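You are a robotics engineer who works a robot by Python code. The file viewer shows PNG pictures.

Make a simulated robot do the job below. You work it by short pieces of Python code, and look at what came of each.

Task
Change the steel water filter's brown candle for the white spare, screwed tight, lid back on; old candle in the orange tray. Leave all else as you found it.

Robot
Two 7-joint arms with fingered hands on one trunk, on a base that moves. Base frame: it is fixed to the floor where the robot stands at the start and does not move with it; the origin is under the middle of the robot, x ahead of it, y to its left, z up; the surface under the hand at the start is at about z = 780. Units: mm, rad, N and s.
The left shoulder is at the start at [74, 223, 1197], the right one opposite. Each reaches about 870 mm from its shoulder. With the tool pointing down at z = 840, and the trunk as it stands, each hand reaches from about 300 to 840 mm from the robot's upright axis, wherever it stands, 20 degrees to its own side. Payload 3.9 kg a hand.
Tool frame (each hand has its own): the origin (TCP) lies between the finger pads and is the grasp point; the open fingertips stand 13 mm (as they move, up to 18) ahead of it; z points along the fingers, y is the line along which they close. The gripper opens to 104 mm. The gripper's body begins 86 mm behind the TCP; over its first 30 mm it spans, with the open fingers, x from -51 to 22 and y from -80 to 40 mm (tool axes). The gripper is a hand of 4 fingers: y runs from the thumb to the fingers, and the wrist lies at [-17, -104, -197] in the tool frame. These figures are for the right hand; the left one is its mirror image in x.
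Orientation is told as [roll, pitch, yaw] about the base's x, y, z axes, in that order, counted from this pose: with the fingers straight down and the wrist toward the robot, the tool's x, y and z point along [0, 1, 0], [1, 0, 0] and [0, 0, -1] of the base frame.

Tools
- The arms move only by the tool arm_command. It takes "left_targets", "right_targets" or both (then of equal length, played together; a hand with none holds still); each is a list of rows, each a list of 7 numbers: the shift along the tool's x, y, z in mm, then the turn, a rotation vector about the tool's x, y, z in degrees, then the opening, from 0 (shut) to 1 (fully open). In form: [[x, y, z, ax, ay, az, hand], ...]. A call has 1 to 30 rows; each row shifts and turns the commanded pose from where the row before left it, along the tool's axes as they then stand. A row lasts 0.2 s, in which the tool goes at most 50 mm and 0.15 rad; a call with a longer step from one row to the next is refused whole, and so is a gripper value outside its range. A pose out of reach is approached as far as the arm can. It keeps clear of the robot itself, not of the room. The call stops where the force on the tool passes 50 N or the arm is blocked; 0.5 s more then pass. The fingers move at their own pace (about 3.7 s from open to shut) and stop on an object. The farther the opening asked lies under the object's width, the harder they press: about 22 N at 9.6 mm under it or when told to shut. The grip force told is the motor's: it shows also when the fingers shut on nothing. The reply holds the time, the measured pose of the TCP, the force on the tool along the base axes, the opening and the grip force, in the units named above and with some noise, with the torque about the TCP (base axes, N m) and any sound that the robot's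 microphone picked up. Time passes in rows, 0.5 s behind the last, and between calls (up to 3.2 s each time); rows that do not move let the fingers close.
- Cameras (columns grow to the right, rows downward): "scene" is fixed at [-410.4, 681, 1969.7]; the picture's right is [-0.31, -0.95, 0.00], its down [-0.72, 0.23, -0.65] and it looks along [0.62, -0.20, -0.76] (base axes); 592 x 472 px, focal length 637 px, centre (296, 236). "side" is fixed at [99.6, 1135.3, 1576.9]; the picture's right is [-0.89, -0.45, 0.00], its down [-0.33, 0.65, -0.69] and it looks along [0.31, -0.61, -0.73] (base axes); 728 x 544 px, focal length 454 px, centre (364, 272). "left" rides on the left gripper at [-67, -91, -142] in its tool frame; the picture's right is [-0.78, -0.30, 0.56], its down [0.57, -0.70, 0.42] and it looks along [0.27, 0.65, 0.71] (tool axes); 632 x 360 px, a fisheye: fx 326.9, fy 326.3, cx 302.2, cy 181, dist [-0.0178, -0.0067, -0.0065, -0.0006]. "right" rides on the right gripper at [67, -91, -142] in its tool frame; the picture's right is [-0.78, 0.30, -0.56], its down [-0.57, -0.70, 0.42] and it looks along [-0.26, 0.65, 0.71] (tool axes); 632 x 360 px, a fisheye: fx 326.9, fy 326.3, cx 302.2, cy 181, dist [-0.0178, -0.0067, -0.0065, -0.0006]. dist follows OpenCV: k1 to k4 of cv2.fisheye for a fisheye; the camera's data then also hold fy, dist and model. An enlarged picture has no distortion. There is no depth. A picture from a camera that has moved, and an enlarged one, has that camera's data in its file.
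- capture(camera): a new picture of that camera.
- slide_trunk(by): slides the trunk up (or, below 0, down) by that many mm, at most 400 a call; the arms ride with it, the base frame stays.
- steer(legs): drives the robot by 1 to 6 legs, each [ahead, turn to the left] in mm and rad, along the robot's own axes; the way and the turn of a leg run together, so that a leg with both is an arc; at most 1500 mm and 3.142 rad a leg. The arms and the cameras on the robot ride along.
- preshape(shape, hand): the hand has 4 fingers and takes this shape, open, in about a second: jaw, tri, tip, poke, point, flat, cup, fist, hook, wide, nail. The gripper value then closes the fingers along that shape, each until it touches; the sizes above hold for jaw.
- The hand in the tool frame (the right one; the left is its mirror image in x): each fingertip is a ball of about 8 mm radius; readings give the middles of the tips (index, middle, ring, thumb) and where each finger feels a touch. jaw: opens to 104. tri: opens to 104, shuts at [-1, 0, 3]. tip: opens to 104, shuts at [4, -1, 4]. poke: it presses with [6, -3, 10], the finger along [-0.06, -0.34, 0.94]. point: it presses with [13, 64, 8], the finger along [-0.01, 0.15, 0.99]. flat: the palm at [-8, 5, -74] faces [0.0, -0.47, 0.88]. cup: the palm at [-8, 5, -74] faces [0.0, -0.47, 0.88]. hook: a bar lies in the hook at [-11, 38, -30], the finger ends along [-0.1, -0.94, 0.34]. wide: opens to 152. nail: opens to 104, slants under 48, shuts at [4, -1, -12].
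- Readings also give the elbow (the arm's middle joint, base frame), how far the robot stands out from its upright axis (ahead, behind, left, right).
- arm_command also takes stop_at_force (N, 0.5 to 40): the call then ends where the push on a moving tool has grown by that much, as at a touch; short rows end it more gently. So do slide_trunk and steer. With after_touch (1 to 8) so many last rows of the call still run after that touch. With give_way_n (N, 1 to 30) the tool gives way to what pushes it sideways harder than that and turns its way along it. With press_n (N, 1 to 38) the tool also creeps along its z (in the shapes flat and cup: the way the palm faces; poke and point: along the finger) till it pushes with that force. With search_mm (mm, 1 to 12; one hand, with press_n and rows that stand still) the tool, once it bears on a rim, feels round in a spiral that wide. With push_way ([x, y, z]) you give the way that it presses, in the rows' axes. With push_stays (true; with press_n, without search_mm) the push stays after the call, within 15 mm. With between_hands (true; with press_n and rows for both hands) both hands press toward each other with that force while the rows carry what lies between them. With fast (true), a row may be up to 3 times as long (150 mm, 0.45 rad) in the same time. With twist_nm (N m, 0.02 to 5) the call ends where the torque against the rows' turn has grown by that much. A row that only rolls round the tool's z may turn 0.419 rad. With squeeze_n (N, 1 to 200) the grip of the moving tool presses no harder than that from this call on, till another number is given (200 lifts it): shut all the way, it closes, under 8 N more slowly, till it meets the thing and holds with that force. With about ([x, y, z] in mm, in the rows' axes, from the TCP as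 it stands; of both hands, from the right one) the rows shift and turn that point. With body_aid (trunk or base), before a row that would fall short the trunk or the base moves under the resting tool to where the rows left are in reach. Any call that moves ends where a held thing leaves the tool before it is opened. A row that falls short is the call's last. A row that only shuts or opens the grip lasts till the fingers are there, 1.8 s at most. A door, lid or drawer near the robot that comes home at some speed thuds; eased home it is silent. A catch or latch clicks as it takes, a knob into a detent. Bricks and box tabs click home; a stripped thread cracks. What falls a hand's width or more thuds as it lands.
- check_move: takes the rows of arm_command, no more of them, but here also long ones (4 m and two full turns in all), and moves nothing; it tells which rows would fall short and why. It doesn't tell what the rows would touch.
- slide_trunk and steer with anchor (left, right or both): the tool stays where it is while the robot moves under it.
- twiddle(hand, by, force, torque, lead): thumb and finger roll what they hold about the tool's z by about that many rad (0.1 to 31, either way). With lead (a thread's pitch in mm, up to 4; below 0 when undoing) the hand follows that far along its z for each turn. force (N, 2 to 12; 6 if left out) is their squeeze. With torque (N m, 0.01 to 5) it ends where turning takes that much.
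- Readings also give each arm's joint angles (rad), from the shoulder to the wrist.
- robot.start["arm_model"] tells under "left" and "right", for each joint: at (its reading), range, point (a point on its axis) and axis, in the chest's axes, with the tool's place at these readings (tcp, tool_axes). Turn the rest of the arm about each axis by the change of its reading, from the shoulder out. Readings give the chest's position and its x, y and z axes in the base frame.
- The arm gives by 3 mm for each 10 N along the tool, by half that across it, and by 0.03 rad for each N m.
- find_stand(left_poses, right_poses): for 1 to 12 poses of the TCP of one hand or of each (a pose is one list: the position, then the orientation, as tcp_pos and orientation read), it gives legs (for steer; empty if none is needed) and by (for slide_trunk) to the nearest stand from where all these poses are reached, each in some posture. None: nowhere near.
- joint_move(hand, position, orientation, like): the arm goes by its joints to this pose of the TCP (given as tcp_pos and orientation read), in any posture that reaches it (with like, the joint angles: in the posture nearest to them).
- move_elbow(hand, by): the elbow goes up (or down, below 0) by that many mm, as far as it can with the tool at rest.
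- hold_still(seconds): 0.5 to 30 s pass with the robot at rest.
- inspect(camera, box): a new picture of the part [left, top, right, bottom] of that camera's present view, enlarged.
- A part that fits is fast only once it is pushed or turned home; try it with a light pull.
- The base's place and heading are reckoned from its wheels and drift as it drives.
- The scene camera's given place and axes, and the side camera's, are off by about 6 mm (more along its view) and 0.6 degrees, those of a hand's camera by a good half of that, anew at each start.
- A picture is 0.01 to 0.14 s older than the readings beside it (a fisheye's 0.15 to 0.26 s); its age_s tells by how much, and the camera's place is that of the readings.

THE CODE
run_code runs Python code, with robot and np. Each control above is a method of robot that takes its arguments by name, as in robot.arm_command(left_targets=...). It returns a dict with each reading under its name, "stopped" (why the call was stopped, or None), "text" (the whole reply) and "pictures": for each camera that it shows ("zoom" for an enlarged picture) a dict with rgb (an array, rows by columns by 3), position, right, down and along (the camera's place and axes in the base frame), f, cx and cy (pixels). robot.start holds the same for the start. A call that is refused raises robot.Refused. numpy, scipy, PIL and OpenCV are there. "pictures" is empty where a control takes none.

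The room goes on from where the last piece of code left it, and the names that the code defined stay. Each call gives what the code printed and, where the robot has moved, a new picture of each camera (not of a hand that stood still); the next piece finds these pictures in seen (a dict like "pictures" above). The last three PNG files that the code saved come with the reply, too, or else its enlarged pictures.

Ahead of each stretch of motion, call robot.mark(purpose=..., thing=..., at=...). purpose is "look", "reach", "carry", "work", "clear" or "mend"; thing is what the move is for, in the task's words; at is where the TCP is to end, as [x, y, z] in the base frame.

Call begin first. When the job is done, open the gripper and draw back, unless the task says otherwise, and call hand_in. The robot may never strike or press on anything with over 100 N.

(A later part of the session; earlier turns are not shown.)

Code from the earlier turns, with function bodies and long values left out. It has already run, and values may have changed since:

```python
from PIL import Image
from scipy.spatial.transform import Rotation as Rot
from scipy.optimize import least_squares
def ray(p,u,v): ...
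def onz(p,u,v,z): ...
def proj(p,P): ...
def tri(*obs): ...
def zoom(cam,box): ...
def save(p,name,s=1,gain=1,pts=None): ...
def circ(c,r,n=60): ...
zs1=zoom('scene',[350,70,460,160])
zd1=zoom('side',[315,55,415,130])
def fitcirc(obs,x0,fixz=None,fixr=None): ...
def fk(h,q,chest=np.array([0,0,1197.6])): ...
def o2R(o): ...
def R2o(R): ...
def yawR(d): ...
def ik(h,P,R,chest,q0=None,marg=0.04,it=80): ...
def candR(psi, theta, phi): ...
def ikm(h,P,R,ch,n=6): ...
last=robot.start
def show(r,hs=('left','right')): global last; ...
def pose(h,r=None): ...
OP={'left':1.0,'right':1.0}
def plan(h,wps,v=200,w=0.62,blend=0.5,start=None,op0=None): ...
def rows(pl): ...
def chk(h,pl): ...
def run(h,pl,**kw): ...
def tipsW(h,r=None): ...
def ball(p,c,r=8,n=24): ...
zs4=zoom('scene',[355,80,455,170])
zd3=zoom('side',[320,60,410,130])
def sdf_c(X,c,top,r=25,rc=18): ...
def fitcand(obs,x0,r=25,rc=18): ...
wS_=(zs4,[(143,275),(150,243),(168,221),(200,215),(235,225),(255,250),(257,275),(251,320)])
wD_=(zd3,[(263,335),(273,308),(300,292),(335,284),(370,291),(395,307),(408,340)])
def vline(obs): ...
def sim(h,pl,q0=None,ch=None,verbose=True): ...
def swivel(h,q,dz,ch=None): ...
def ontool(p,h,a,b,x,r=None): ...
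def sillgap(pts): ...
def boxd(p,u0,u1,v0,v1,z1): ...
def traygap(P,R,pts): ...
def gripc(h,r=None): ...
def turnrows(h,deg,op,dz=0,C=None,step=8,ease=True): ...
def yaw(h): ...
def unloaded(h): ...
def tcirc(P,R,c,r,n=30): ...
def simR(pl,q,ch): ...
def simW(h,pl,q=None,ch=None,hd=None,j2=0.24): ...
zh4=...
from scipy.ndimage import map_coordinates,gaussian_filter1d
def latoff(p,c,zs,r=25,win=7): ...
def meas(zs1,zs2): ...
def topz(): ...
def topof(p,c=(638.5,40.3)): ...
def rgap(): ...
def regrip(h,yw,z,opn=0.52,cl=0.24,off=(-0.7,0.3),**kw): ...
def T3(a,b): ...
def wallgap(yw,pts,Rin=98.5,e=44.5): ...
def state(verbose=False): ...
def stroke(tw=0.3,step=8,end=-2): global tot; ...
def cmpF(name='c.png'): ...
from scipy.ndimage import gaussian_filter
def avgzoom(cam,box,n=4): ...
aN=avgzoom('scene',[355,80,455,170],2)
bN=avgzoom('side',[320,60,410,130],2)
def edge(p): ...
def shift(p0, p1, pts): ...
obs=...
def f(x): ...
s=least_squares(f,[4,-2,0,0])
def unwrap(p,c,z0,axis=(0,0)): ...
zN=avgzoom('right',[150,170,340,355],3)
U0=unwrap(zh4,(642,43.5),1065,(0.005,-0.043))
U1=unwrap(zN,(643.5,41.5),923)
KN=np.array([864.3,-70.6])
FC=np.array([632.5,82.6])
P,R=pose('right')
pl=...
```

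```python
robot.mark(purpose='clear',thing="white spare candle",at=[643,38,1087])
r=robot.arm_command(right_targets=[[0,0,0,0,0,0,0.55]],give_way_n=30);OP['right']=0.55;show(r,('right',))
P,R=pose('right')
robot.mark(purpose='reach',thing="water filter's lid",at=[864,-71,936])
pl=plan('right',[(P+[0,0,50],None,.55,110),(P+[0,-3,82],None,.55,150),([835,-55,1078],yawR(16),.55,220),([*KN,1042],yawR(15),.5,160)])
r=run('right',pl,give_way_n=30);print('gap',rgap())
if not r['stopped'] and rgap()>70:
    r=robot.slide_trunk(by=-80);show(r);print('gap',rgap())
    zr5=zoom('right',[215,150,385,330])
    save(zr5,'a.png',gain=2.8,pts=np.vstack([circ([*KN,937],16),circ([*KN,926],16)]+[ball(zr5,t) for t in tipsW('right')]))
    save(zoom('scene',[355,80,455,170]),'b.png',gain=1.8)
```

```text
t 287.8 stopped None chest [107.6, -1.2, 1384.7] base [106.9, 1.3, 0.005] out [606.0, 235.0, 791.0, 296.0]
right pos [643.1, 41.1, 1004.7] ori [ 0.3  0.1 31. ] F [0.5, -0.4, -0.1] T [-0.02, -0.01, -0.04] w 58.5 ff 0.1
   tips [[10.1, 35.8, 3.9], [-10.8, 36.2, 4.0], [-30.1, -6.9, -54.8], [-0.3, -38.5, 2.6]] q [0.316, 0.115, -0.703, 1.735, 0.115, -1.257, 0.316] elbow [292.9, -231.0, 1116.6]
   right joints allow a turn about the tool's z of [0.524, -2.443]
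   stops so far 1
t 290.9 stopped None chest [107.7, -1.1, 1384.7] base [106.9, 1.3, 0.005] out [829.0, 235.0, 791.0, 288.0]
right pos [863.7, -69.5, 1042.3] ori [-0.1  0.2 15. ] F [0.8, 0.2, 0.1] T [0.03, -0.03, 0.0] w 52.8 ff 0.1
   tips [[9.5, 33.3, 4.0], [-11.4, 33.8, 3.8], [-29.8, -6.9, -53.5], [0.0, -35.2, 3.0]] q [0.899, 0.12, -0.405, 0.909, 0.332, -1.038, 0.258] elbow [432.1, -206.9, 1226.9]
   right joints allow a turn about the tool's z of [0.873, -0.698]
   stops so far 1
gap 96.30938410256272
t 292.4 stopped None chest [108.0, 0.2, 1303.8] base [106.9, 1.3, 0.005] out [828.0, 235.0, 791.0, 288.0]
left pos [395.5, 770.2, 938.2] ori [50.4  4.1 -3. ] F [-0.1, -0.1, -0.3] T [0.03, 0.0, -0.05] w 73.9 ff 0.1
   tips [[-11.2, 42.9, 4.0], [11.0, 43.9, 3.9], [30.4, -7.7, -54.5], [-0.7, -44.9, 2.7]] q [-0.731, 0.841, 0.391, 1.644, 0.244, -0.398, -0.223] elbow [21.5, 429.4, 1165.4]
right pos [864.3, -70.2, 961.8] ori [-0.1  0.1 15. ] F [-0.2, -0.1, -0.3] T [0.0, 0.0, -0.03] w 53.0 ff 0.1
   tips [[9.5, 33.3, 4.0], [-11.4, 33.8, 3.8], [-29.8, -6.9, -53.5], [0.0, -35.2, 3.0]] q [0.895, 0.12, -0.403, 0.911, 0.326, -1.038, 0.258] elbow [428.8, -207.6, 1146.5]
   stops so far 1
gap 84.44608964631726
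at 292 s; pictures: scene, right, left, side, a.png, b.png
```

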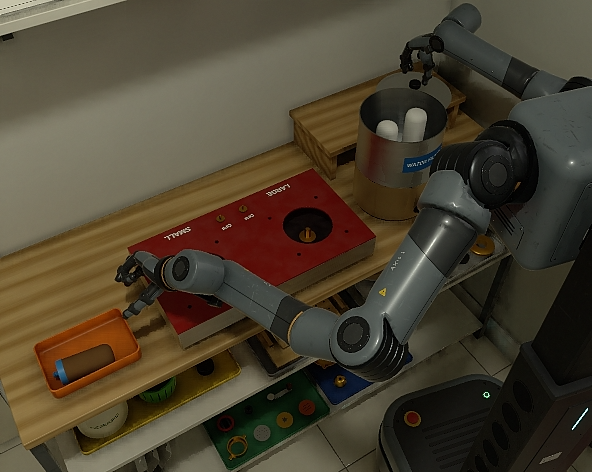

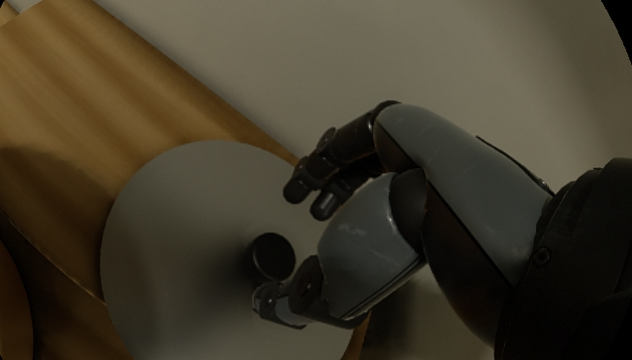

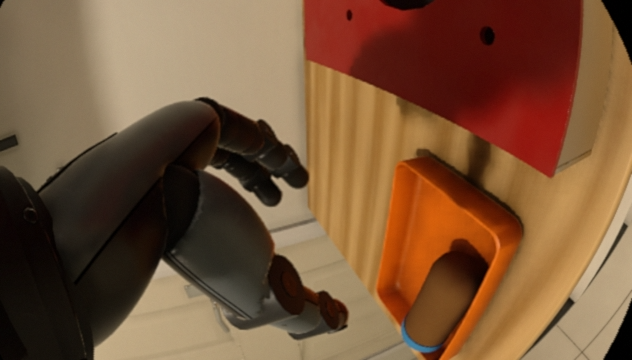

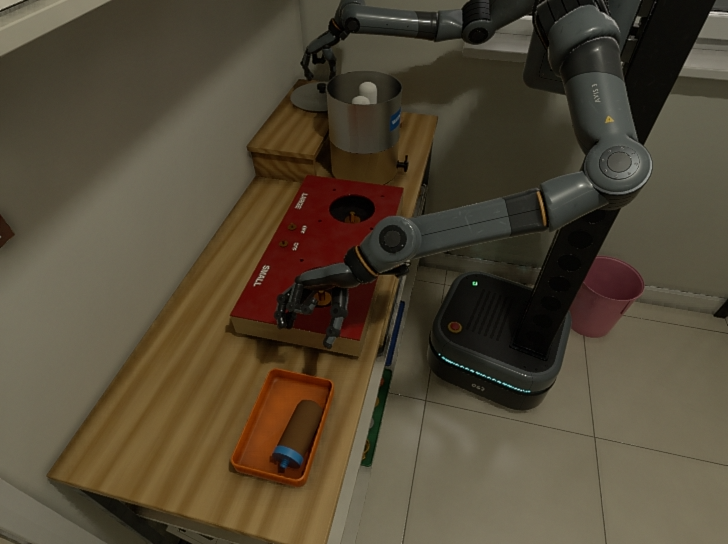

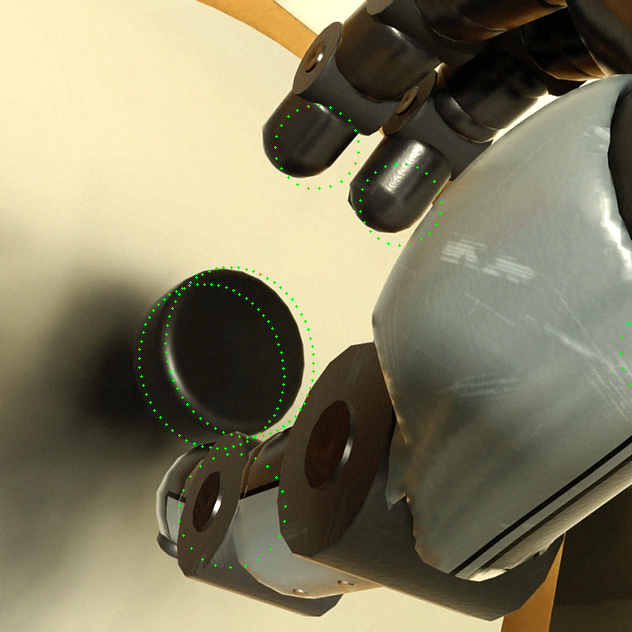

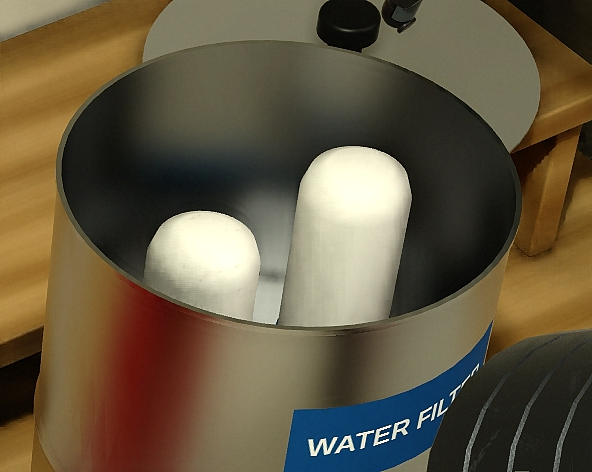

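```python
pl=plan('right',[([864.5,-71.4,935.3],yawR(14.8),0.45,80)],blend=0.3)
r=robot.arm_command(right_targets=rows(pl)+[[0,0,0,0,0,0,0.0]]*3,squeeze_n=16);OP['right']=0;show(r,('right',));print(gripc('right'),rgap());LG2=r
ok=sum(t is not None for t in r.get('right_touch',[]))==3
P,R=pose('right')
pl=plan('right',[(P+[0,0,15],None,0,60),(P+[0,0,70],None,0,150),([815,-55,1114],yawR(18),0,200),([*FC,1112],yawR(26),0,200),([*FC,1099],None,0,80)])
o=simW('right',pl);g=min(sillgap(x[2]) for x in o);print(g,[(round(np.linalg.norm(p[0][:2]-FC)),round(p[0][2])) for p in pl])
if ok and g>25:
    robot.mark(purpose='carry',thing="water filter's lid",at=[632,83,1077])
    r=run('right',pl);print(gripc('right'),rgap())
    la=zoom('scene',[345,55,475,160]);lb=zoom('side',[310,40,430,130]);lc=zoom('right',[90,110,390,360])
```

```text
t 295.9 stopped None chest [108.0, 0.4, 1303.5] base [106.9, 1.3, 0.005] out [817.0, 235.0, 791.0, 290.0]
right pos [863.4, -71.8, 935.4] ori [ 0.3 -0.1 15.1] F [-1.5, 0.1, 0.5] T [0.0, 0.01, -0.01] w 23.0 ff 14.1
   tips [[7.9, 17.4, 2.9], [-11.4, 18.9, 3.9], [-29.4, -6.5, -62.1], [0.2, -21.1, 2.7]] q [0.894, 0.143, -0.483, 0.857, 0.382, -0.951, 0.286] elbow [431.4, -212.0, 1145.0]
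   left_mean force [0.06, 0.11, -0.19]
   right_mean force [-0.32, 0.09, 0.07]
   right_touch [[4.9, 13.2, 4.8], [-9.3, 13.5, 5.4], None, [-0.4, -16.1, 2.9]]
   right joints allow a turn about the tool's z of [0.873, -0.524]
   stops so far 1
(array([863.76, -74.57, 935.39]), array([-2.77, -0.38, 20.93])) 80.92303908318516
39.719131116062215 [(278, 935), (278, 938), (278, 946), (278, 965), (276, 991), (269, 1021), (255, 1054), (239, 1086), (215, 1106), (182, 1114), (145, 1113), (108, 1113), (70, 1113), (34, 1112), (10, 1107), (0, 1102), (0, 1099)]
t 299.6 stopped None chest [108.5, 0.3, 1304.0] base [106.9, 1.3, 0.005] out [586.0, 235.0, 791.0, 309.0]
right pos [634.5, 84.0, 1099.5] ori [ 0.1 -0.2 25.6] F [-0.9, 0.6, -1.3] T [0.02, 0.01, 0.03] w 22.2 ff 16.2
   tips [[8.5, 17.9, 4.1], [-11.4, 18.9, 3.9], [-29.9, -3.6, -65.1], [0.2, -21.1, 2.7]] q [0.761, 0.229, -0.799, 1.929, 0.358, -1.655, 0.735] elbow [407.2, -237.7, 1111.4]
   right_touch [[5.1, 14.0, 4.1], [-8.3, 13.3, 4.7], None, [-0.1, -14.8, 3.5]]
   right joints allow a turn about the tool's z of [0.698, -3.665]
   stops so far 1
(array([ 635.26,   82.05, 1099.5 ]), array([-2.09, -0.15, 21.07])) 44.16606958434481
at 300 s; pictures: scene, right, side, 288_zoom.png, 289_zoom.png, 290_zoom.png
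```

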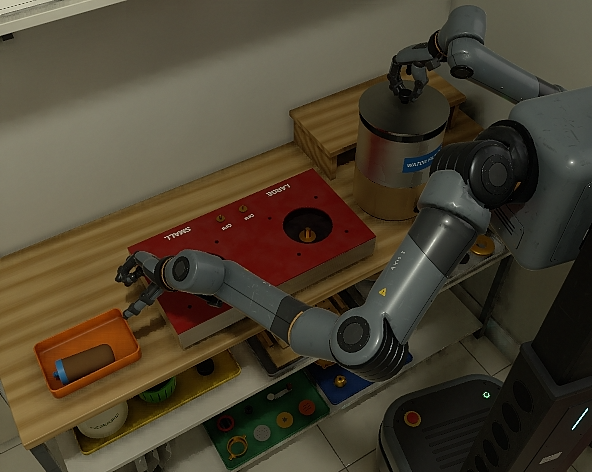

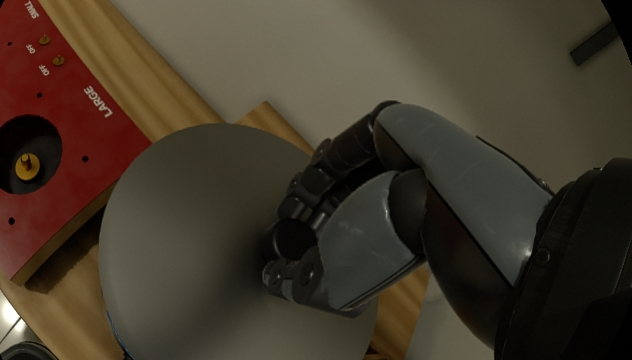

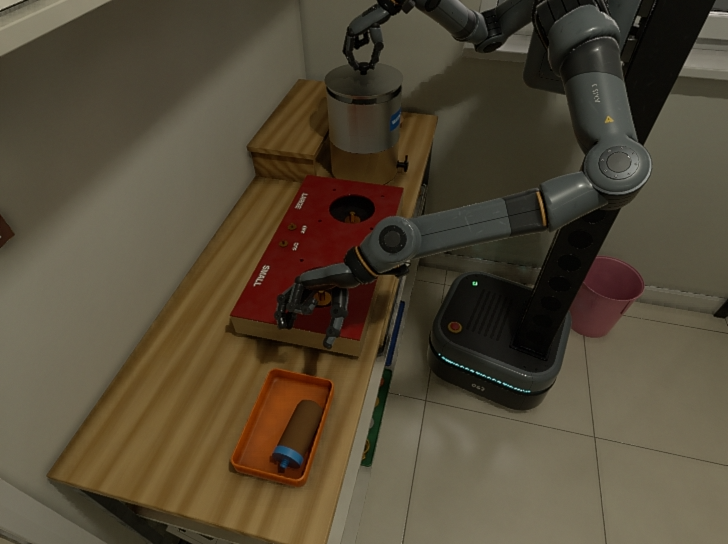

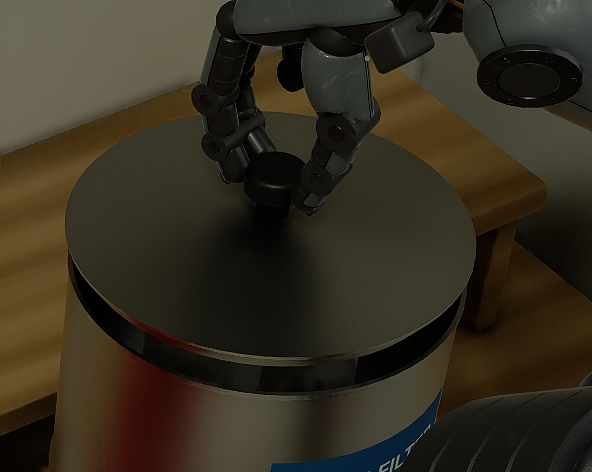

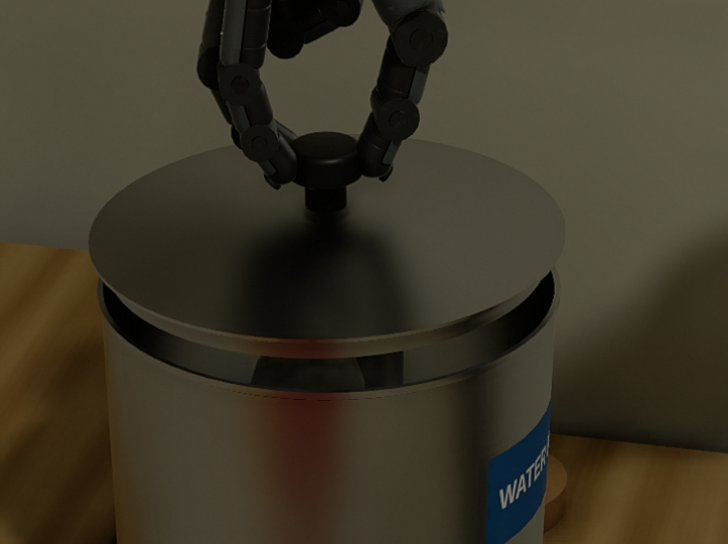

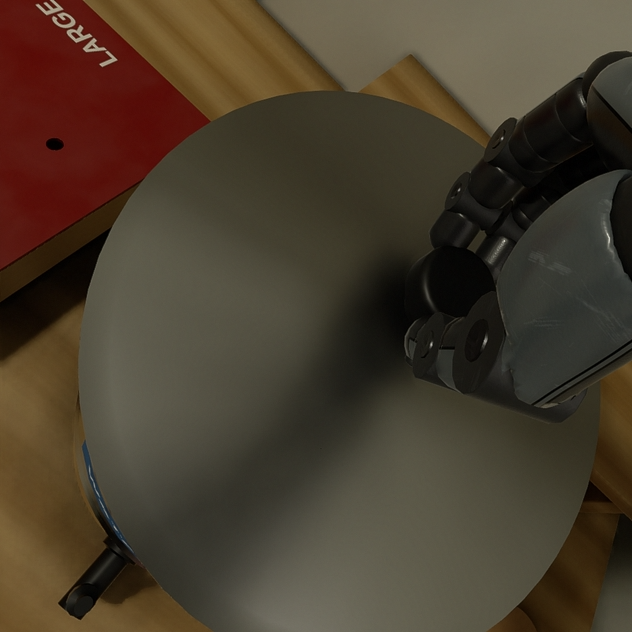

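```python
def lat1(p,c,z,r,win=5):
    c=np.array(c,float);d=c-p['position'][:2];d/=np.linalg.norm(d);n=np.array([-d[1],d[0]]);return n
def latpt(p,uv,c=FC):
    o,d=ray(p,*uv);h=c-o[:2];h/=np.linalg.norm(h);n=np.array([-h[1],h[0]]);dd=d[:2]/np.linalg.norm(d[:2]);return float(np.array([-dd[1],dd[0]])@(o[:2]-c))
for nm,p in (('scene',la),('side',lb)):
    n,o=latoff(p,FC-[1,1.5],[1062,1064,1066,1068,1070,1072],r=102,win=4);print(nm,'lid',n,'\n',o.T)
    n,o=latoff(p,FC-[1,1.5],[1020,1026,1032,1038,1041,1044,1047],r=99.5,win=2.5);print(nm,'vessel\n',o.T)
for nm,p in (('scene0',zs1),('side0',zd1)):
    n,o=latoff(p,FC-[3.3,-2]-[1,1.5],[1040,1043,1046,1049],r=102,win=4);print(nm,'lid seated\n',np.c_[o,o[:,1]+o[:,2]/2].T)
Image.fromarray(np.clip(np.hstack([la['rgb'][180:340,40:120],la['rgb'][200:360,420:500],lb['rgb'][200:360,70:150],lb['rgb'][190:350,510:590]])*3.,0,255).astype(np.uint8)).resize((1280,640),Image.BICUBIC).save('a.png')
```

```text
scene lid [0.5  0.87] 
 [[1062.   1064.   1066.   1068.   1070.   1072.  ]
 [   0.97    1.      0.89    0.69    0.83    0.6 ]
 [ 207.2   206.69  205.77  205.03  204.06  203.03]]
scene vessel
 [[1020.   1026.   1032.   1038.   1041.   1044.   1047.  ]
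 [   1.23    0.95    0.71   -0.45   -0.8     0.04   -1.41]
 [ 200.18  201.54  201.79  199.61  202.11  203.57  200.96]]
side lid [0.89 0.45] 
 [[1062.   1064.   1066.   1068.   1070.   1072.  ]
 [   1.34    1.03    0.71    0.69    0.29   -0.17]
 [ 205.54  205.14  204.51  203.31  202.29  199.54]]
side vessel
 [[1020.   1026.   1032.   1038.   1041.   1044.   1047.  ]
 [   0.48    0.75    0.61    0.68    0.68    2.02    1.84]
 [ 200.11  195.93  195.64  197.5   197.21  198.61  198.04]]
scene0 lid seated
 [[1040.   1043.   1046.   1049.  ]
 [  -0.29   -0.26   -0.29   -0.37]
 [ 207.09  206.23  204.91  203.71]
 [ 103.26  102.86  102.17  101.49]]
side0 lid seated
 [[1040.   1043.   1046.   1049.  ]
 [   0.77    2.2     1.51    0.63]
 [ 205.2   201.2   201.31  200.8 ]
 [ 103.37  102.8   102.17  101.03]]
at 300 s; pictures: a.png
```

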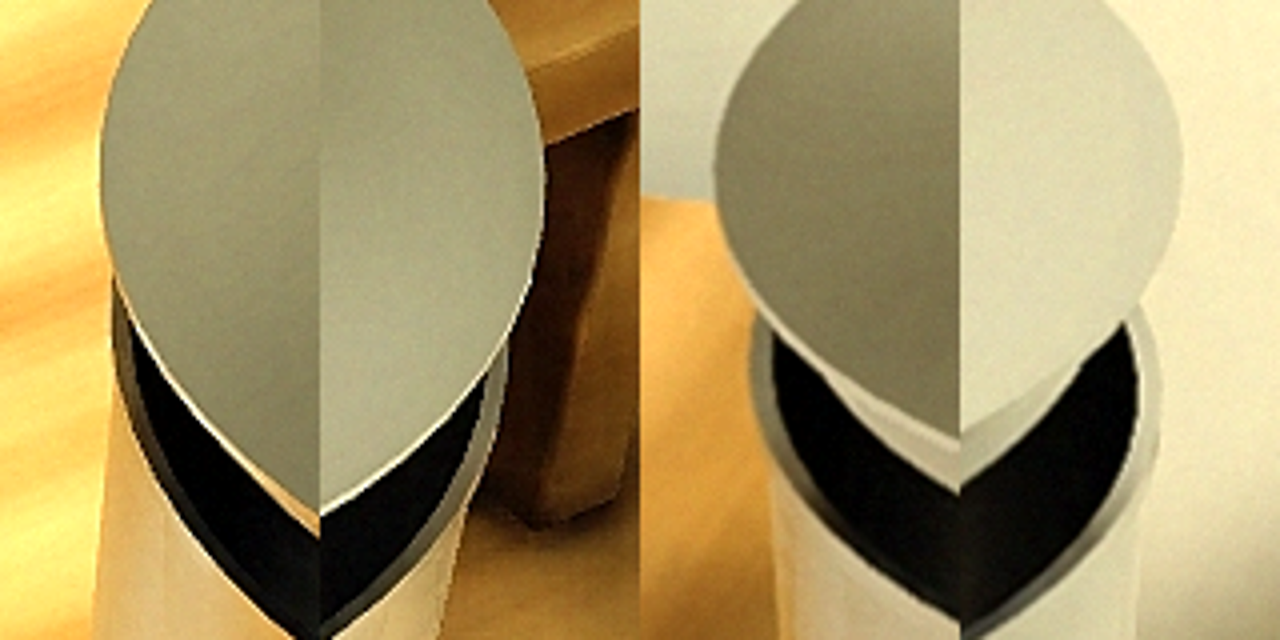

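```python
P,R=pose('right')
pl=[(P+[-0.2*min(k,2),-0.2*min(k,2),-2.4*k],R,0) for k in range(15)]
r=run('right',pl,stop_at_force=6.0);print(rgap())
la=zoom('scene',[350,70,460,160]);lb=zoom('side',[315,55,415,130])
```

```text
t 302.3 stopped stopped in row 11 (right hand): the force on the tool changed by as much as was asked; the commanded pose now lies on the row's line, as far along as the tool got chest [108.2, 0.2, 1304.0] base [107.0, 1.3, 0.006] out [586.0, 235.0, 791.0, 312.0]
right pos [633.8, 85.6, 1079.2] ori [ 0.1 -0.2 25.6] F [0.5, -0.1, -2.5] T [0.0, -0.01, -0.01] w 22.1 ff 16.1
   tips [[8.5, 17.9, 4.1], [-11.4, 18.9, 3.9], [-29.9, -3.6, -65.1], [0.2, -21.1, 2.7]] q [0.73, 0.237, -0.826, 1.915, 0.335, -1.611, 0.735] elbow [397.4, -243.3, 1104.5]
   right_touch [[6.1, 13.2, 4.2], [-8.9, 14.2, 4.9], None, [0.0, -14.5, 3.2]]
   right joints allow a turn about the tool's z of [0.873, -3.665]
   stops so far 1
   stopped in row 11 (right hand) the force on the tool changed by as much as was asked; the commanded pose now lies on the row's line, as far along as the tool got
38.08393575397412
at 302 s; pictures: scene, right, side, 293_zoom.png, 294_zoom.png
```

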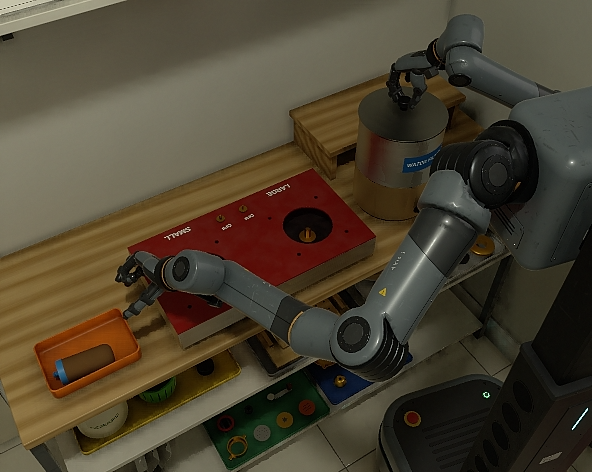

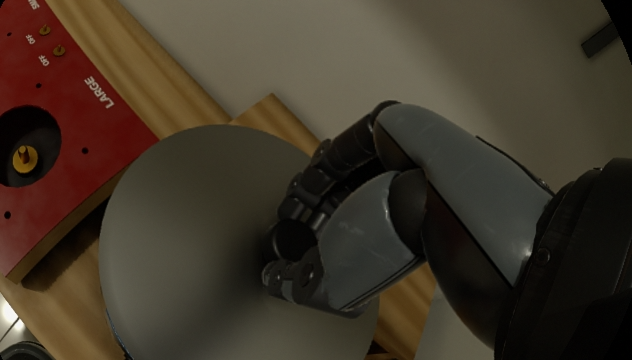

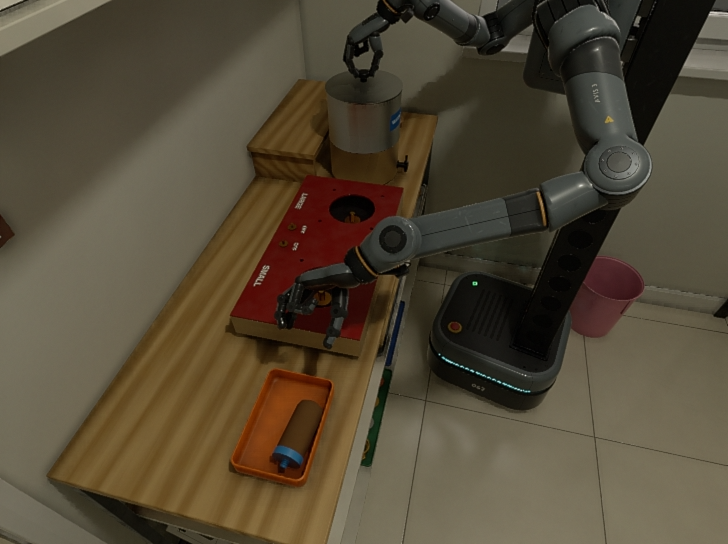

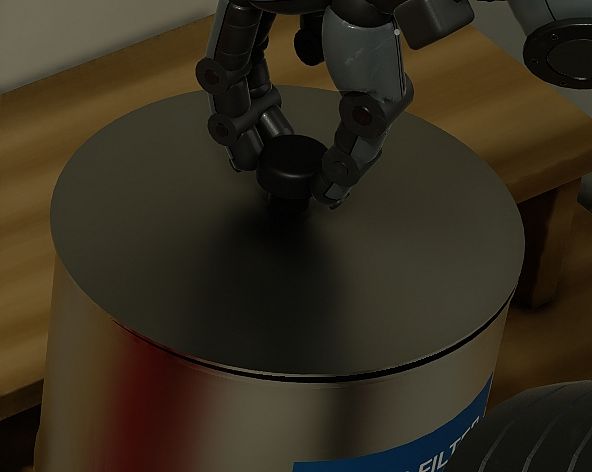

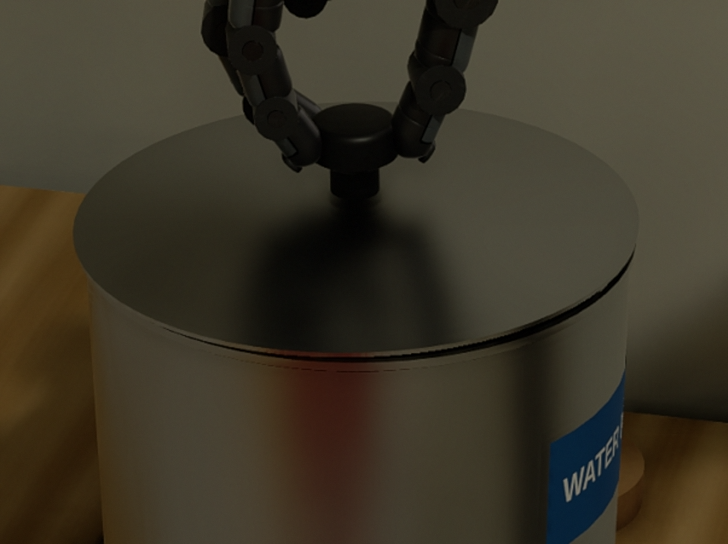

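```python
robot.mark(purpose='work',thing="water filter's lid (press home)",at=[633,84,1076])
r=robot.arm_command(right_targets=[[0,0,0,0,0,0,0]]*5,press_n=5);show(r,('right',))
la=zoom('scene',[350,70,460,160]);lb=zoom('side',[315,55,415,130])
```

```text
t 303.4 stopped None chest [107.7, 0.1, 1304.1] base [106.9, 1.3, 0.005] out [587.0, 235.0, 791.0, 313.0]
right pos [633.2, 83.0, 1075.8] ori [ 0.  -0.4 25.7] F [0.0, -0.2, 2.9] T [0.0, -0.04, 0.02] w 22.1 ff 15.8
   tips [[7.7, 18.3, 2.9], [-11.4, 18.9, 3.9], [-29.9, -3.6, -65.1], [0.2, -21.1, 2.7]] q [0.723, 0.239, -0.831, 1.913, 0.326, -1.597, 0.735] elbow [396.6, -244.9, 1103.3]
   left_mean force [0.23, -0.06, -0.23]
   right_mean force [-0.2, -1.18, 0.65]
   right_touch [[5.2, 13.4, 3.8], [-8.9, 13.3, 4.9], None, [-1.2, -14.4, 3.6]]
   right joints allow a turn about the tool's z of [0.873, -3.665]
   stops so far 1
at 303 s; pictures: scene, right, side, 297_zoom.png, 298_zoom.png
```

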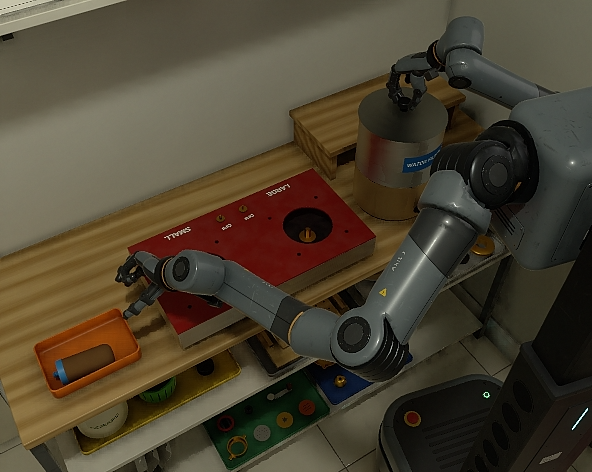

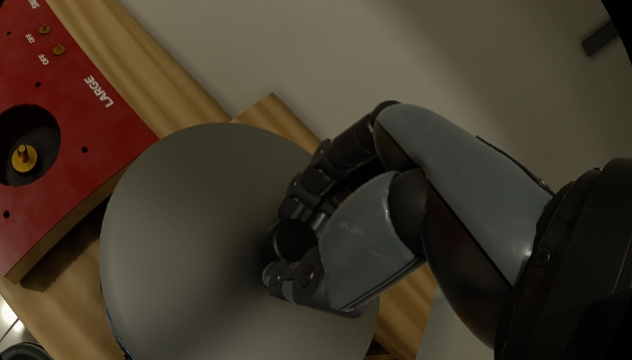

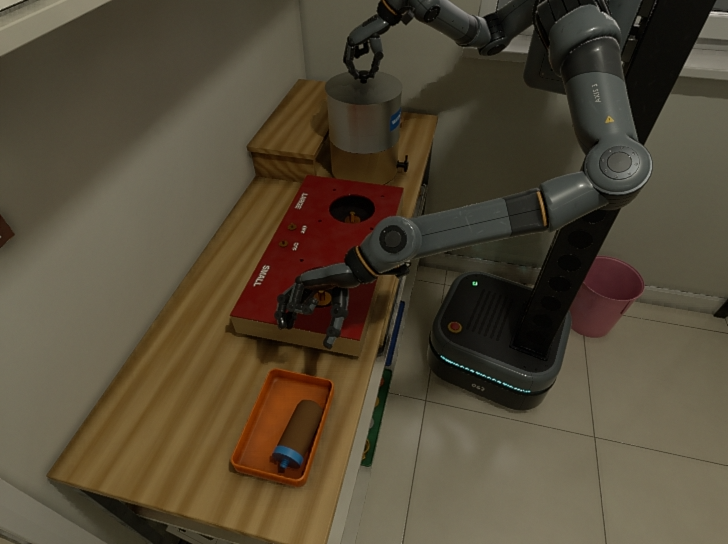

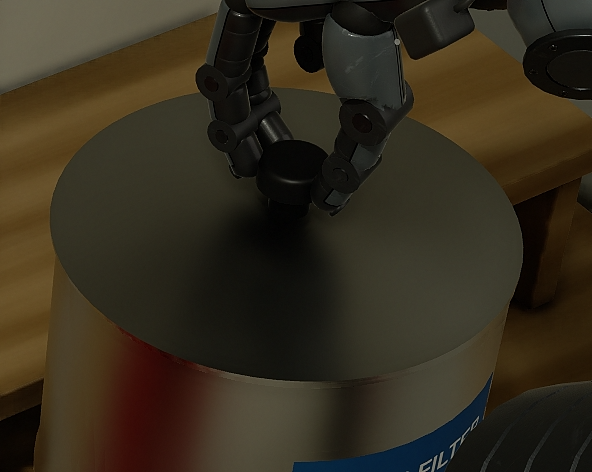

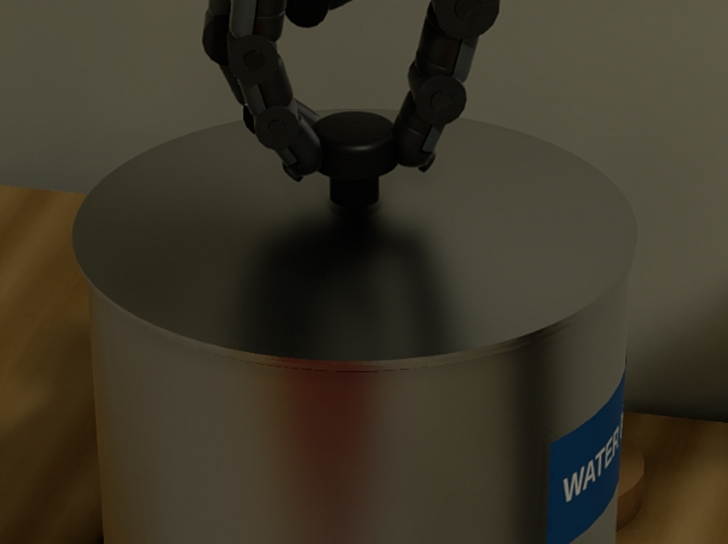

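```python
robot.mark(purpose='clear',thing="water filter's lid",at=[520,60,1165])
r=robot.arm_command(right_targets=[[0,0,0,0,0,0,0.5]]);OP['right']=0.5;show(r,('right',))
P,R=pose('right')
pl=plan('right',[(P+[0,0,55],None,0.65,130),([520,60,1165],yawR(26),1.0,160)])
o=simW('right',pl);g=min(sillgap(x[2]) for x in o);print(g,o[-1][0]);chk('right',pl)
if g>22: r=run('right',pl);print(rgap())
la=zoom('scene',[340,60,500,230]);lb=zoom('side',[305,55,445,195]);lc=zoom('side',[215,355,355,495])
```

```text
t 305.3 stopped None chest [108.1, 0.4, 1304.0] base [106.9, 1.3, 0.005] out [597.0, 235.0, 791.0, 313.0]
right pos [633.2, 83.3, 1076.0] ori [ 0.  -0.4 25.7] F [0.6, 0.0, -0.2] T [-0.04, 0.04, 0.03] w 51.0 ff 0.1
   tips [[9.1, 32.4, 3.4], [-11.3, 34.1, 3.8], [-29.7, -7.2, -55.2], [0.0, -34.9, 3.1]] q [0.723, 0.239, -0.831, 1.915, 0.326, -1.599, 0.735] elbow [396.6, -244.9, 1103.3]
   left_mean force [-0.02, -0.23, 0.1]
   right_mean force [-0.27, -0.09, -0.02]
   right joints allow a turn about the tool's z of [0.873, -3.665]
   stops so far 1
35.285818302168366 [ 0.76  0.25 -0.82  2.34  0.41 -2.01  0.9 ]
9 rows: every row is in reach
right fingertips at the last pose, as now bent (base frame): [[547.0, 85.0, 1159.0], [557.0, 66.0, 1159.0], [529.0, 32.0, 1219.0], [490.0, 46.0, 1161.0]]
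t 307.5 stopped None chest [108.3, 0.3, 1304.0] base [107.0, 1.3, 0.005] out [493.0, 235.0, 791.0, 323.0]
right pos [521.3, 63.3, 1163.6] ori [-0.2  0.2 26. ] F [1.0, -0.1, -0.4] T [-0.01, -0.02, -0.01] w 96.5 ff 0.2
   tips [[11.7, 57.6, 3.8], [-11.0, 59.7, 4.1], [-30.3, -7.4, -54.5], [-0.2, -60.2, 1.6]] q [0.764, 0.251, -0.829, 2.325, 0.41, -2.0, 0.906] elbow [407.6, -243.4, 1115.1]
   right joints allow a turn about the tool's z of [1.92, -4.189]
   stops so far 1
41.081265463256756
at 310 s; pictures: scene, right, side, 303_zoom.png, 304_zoom.png, 305_zoom.png
```

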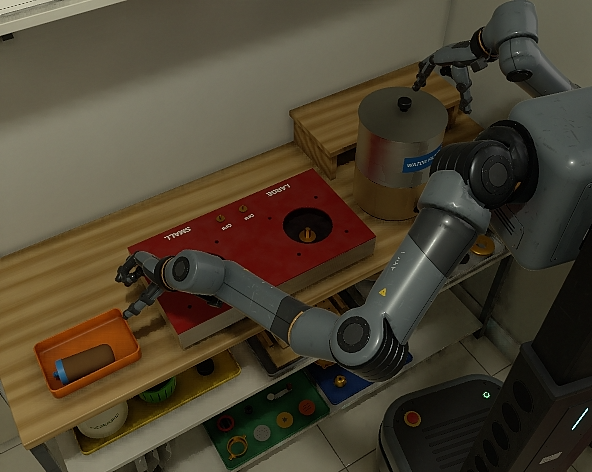

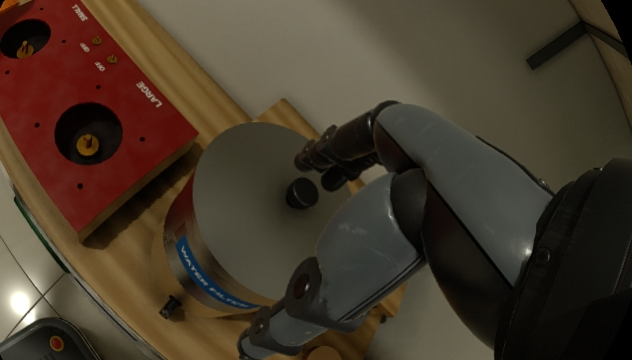

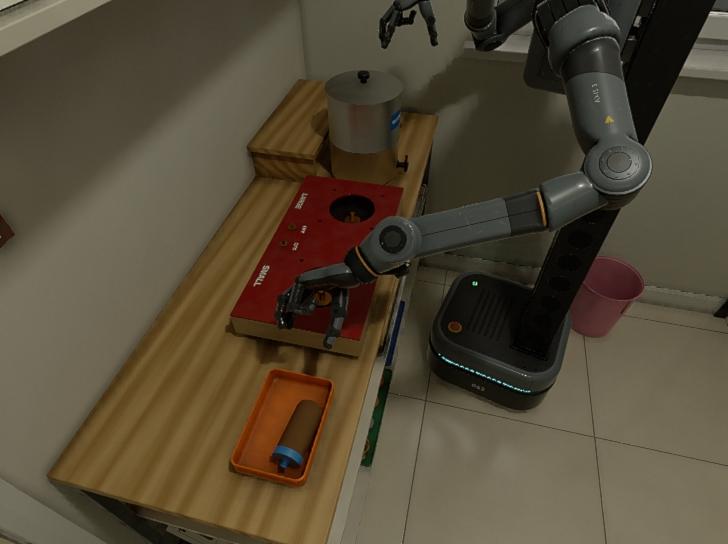

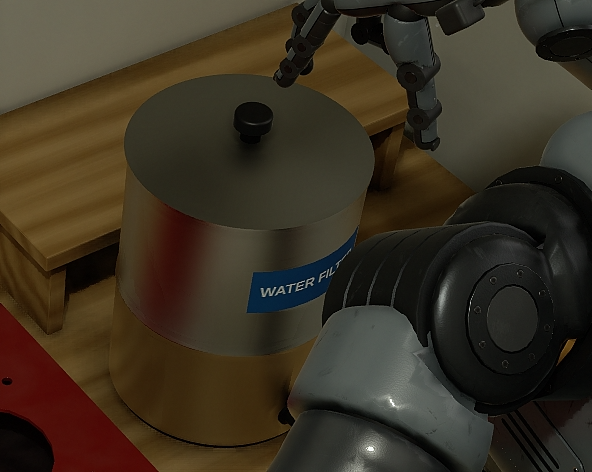

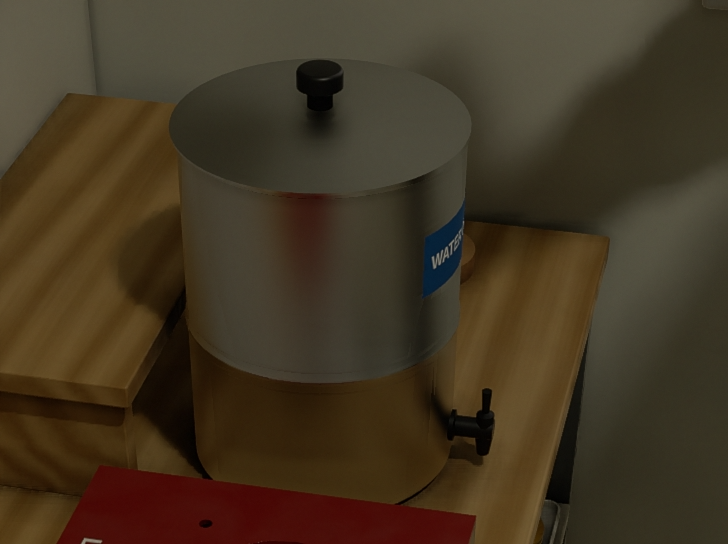

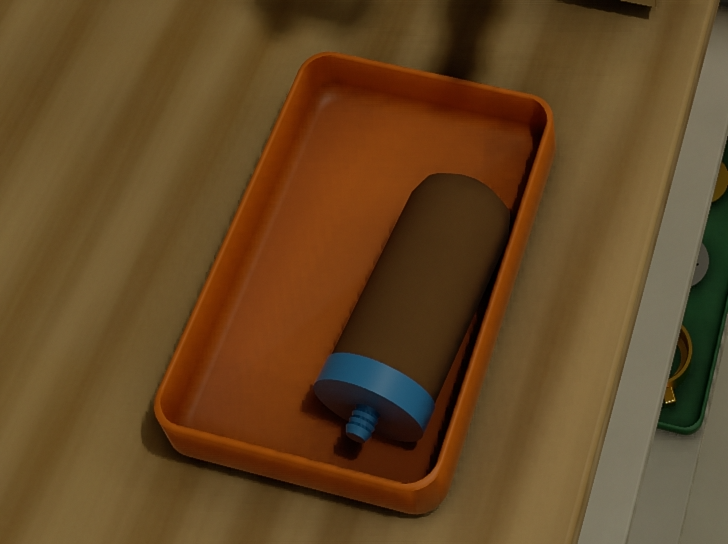

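Request:
hand_in()

```text
Handed in.
```

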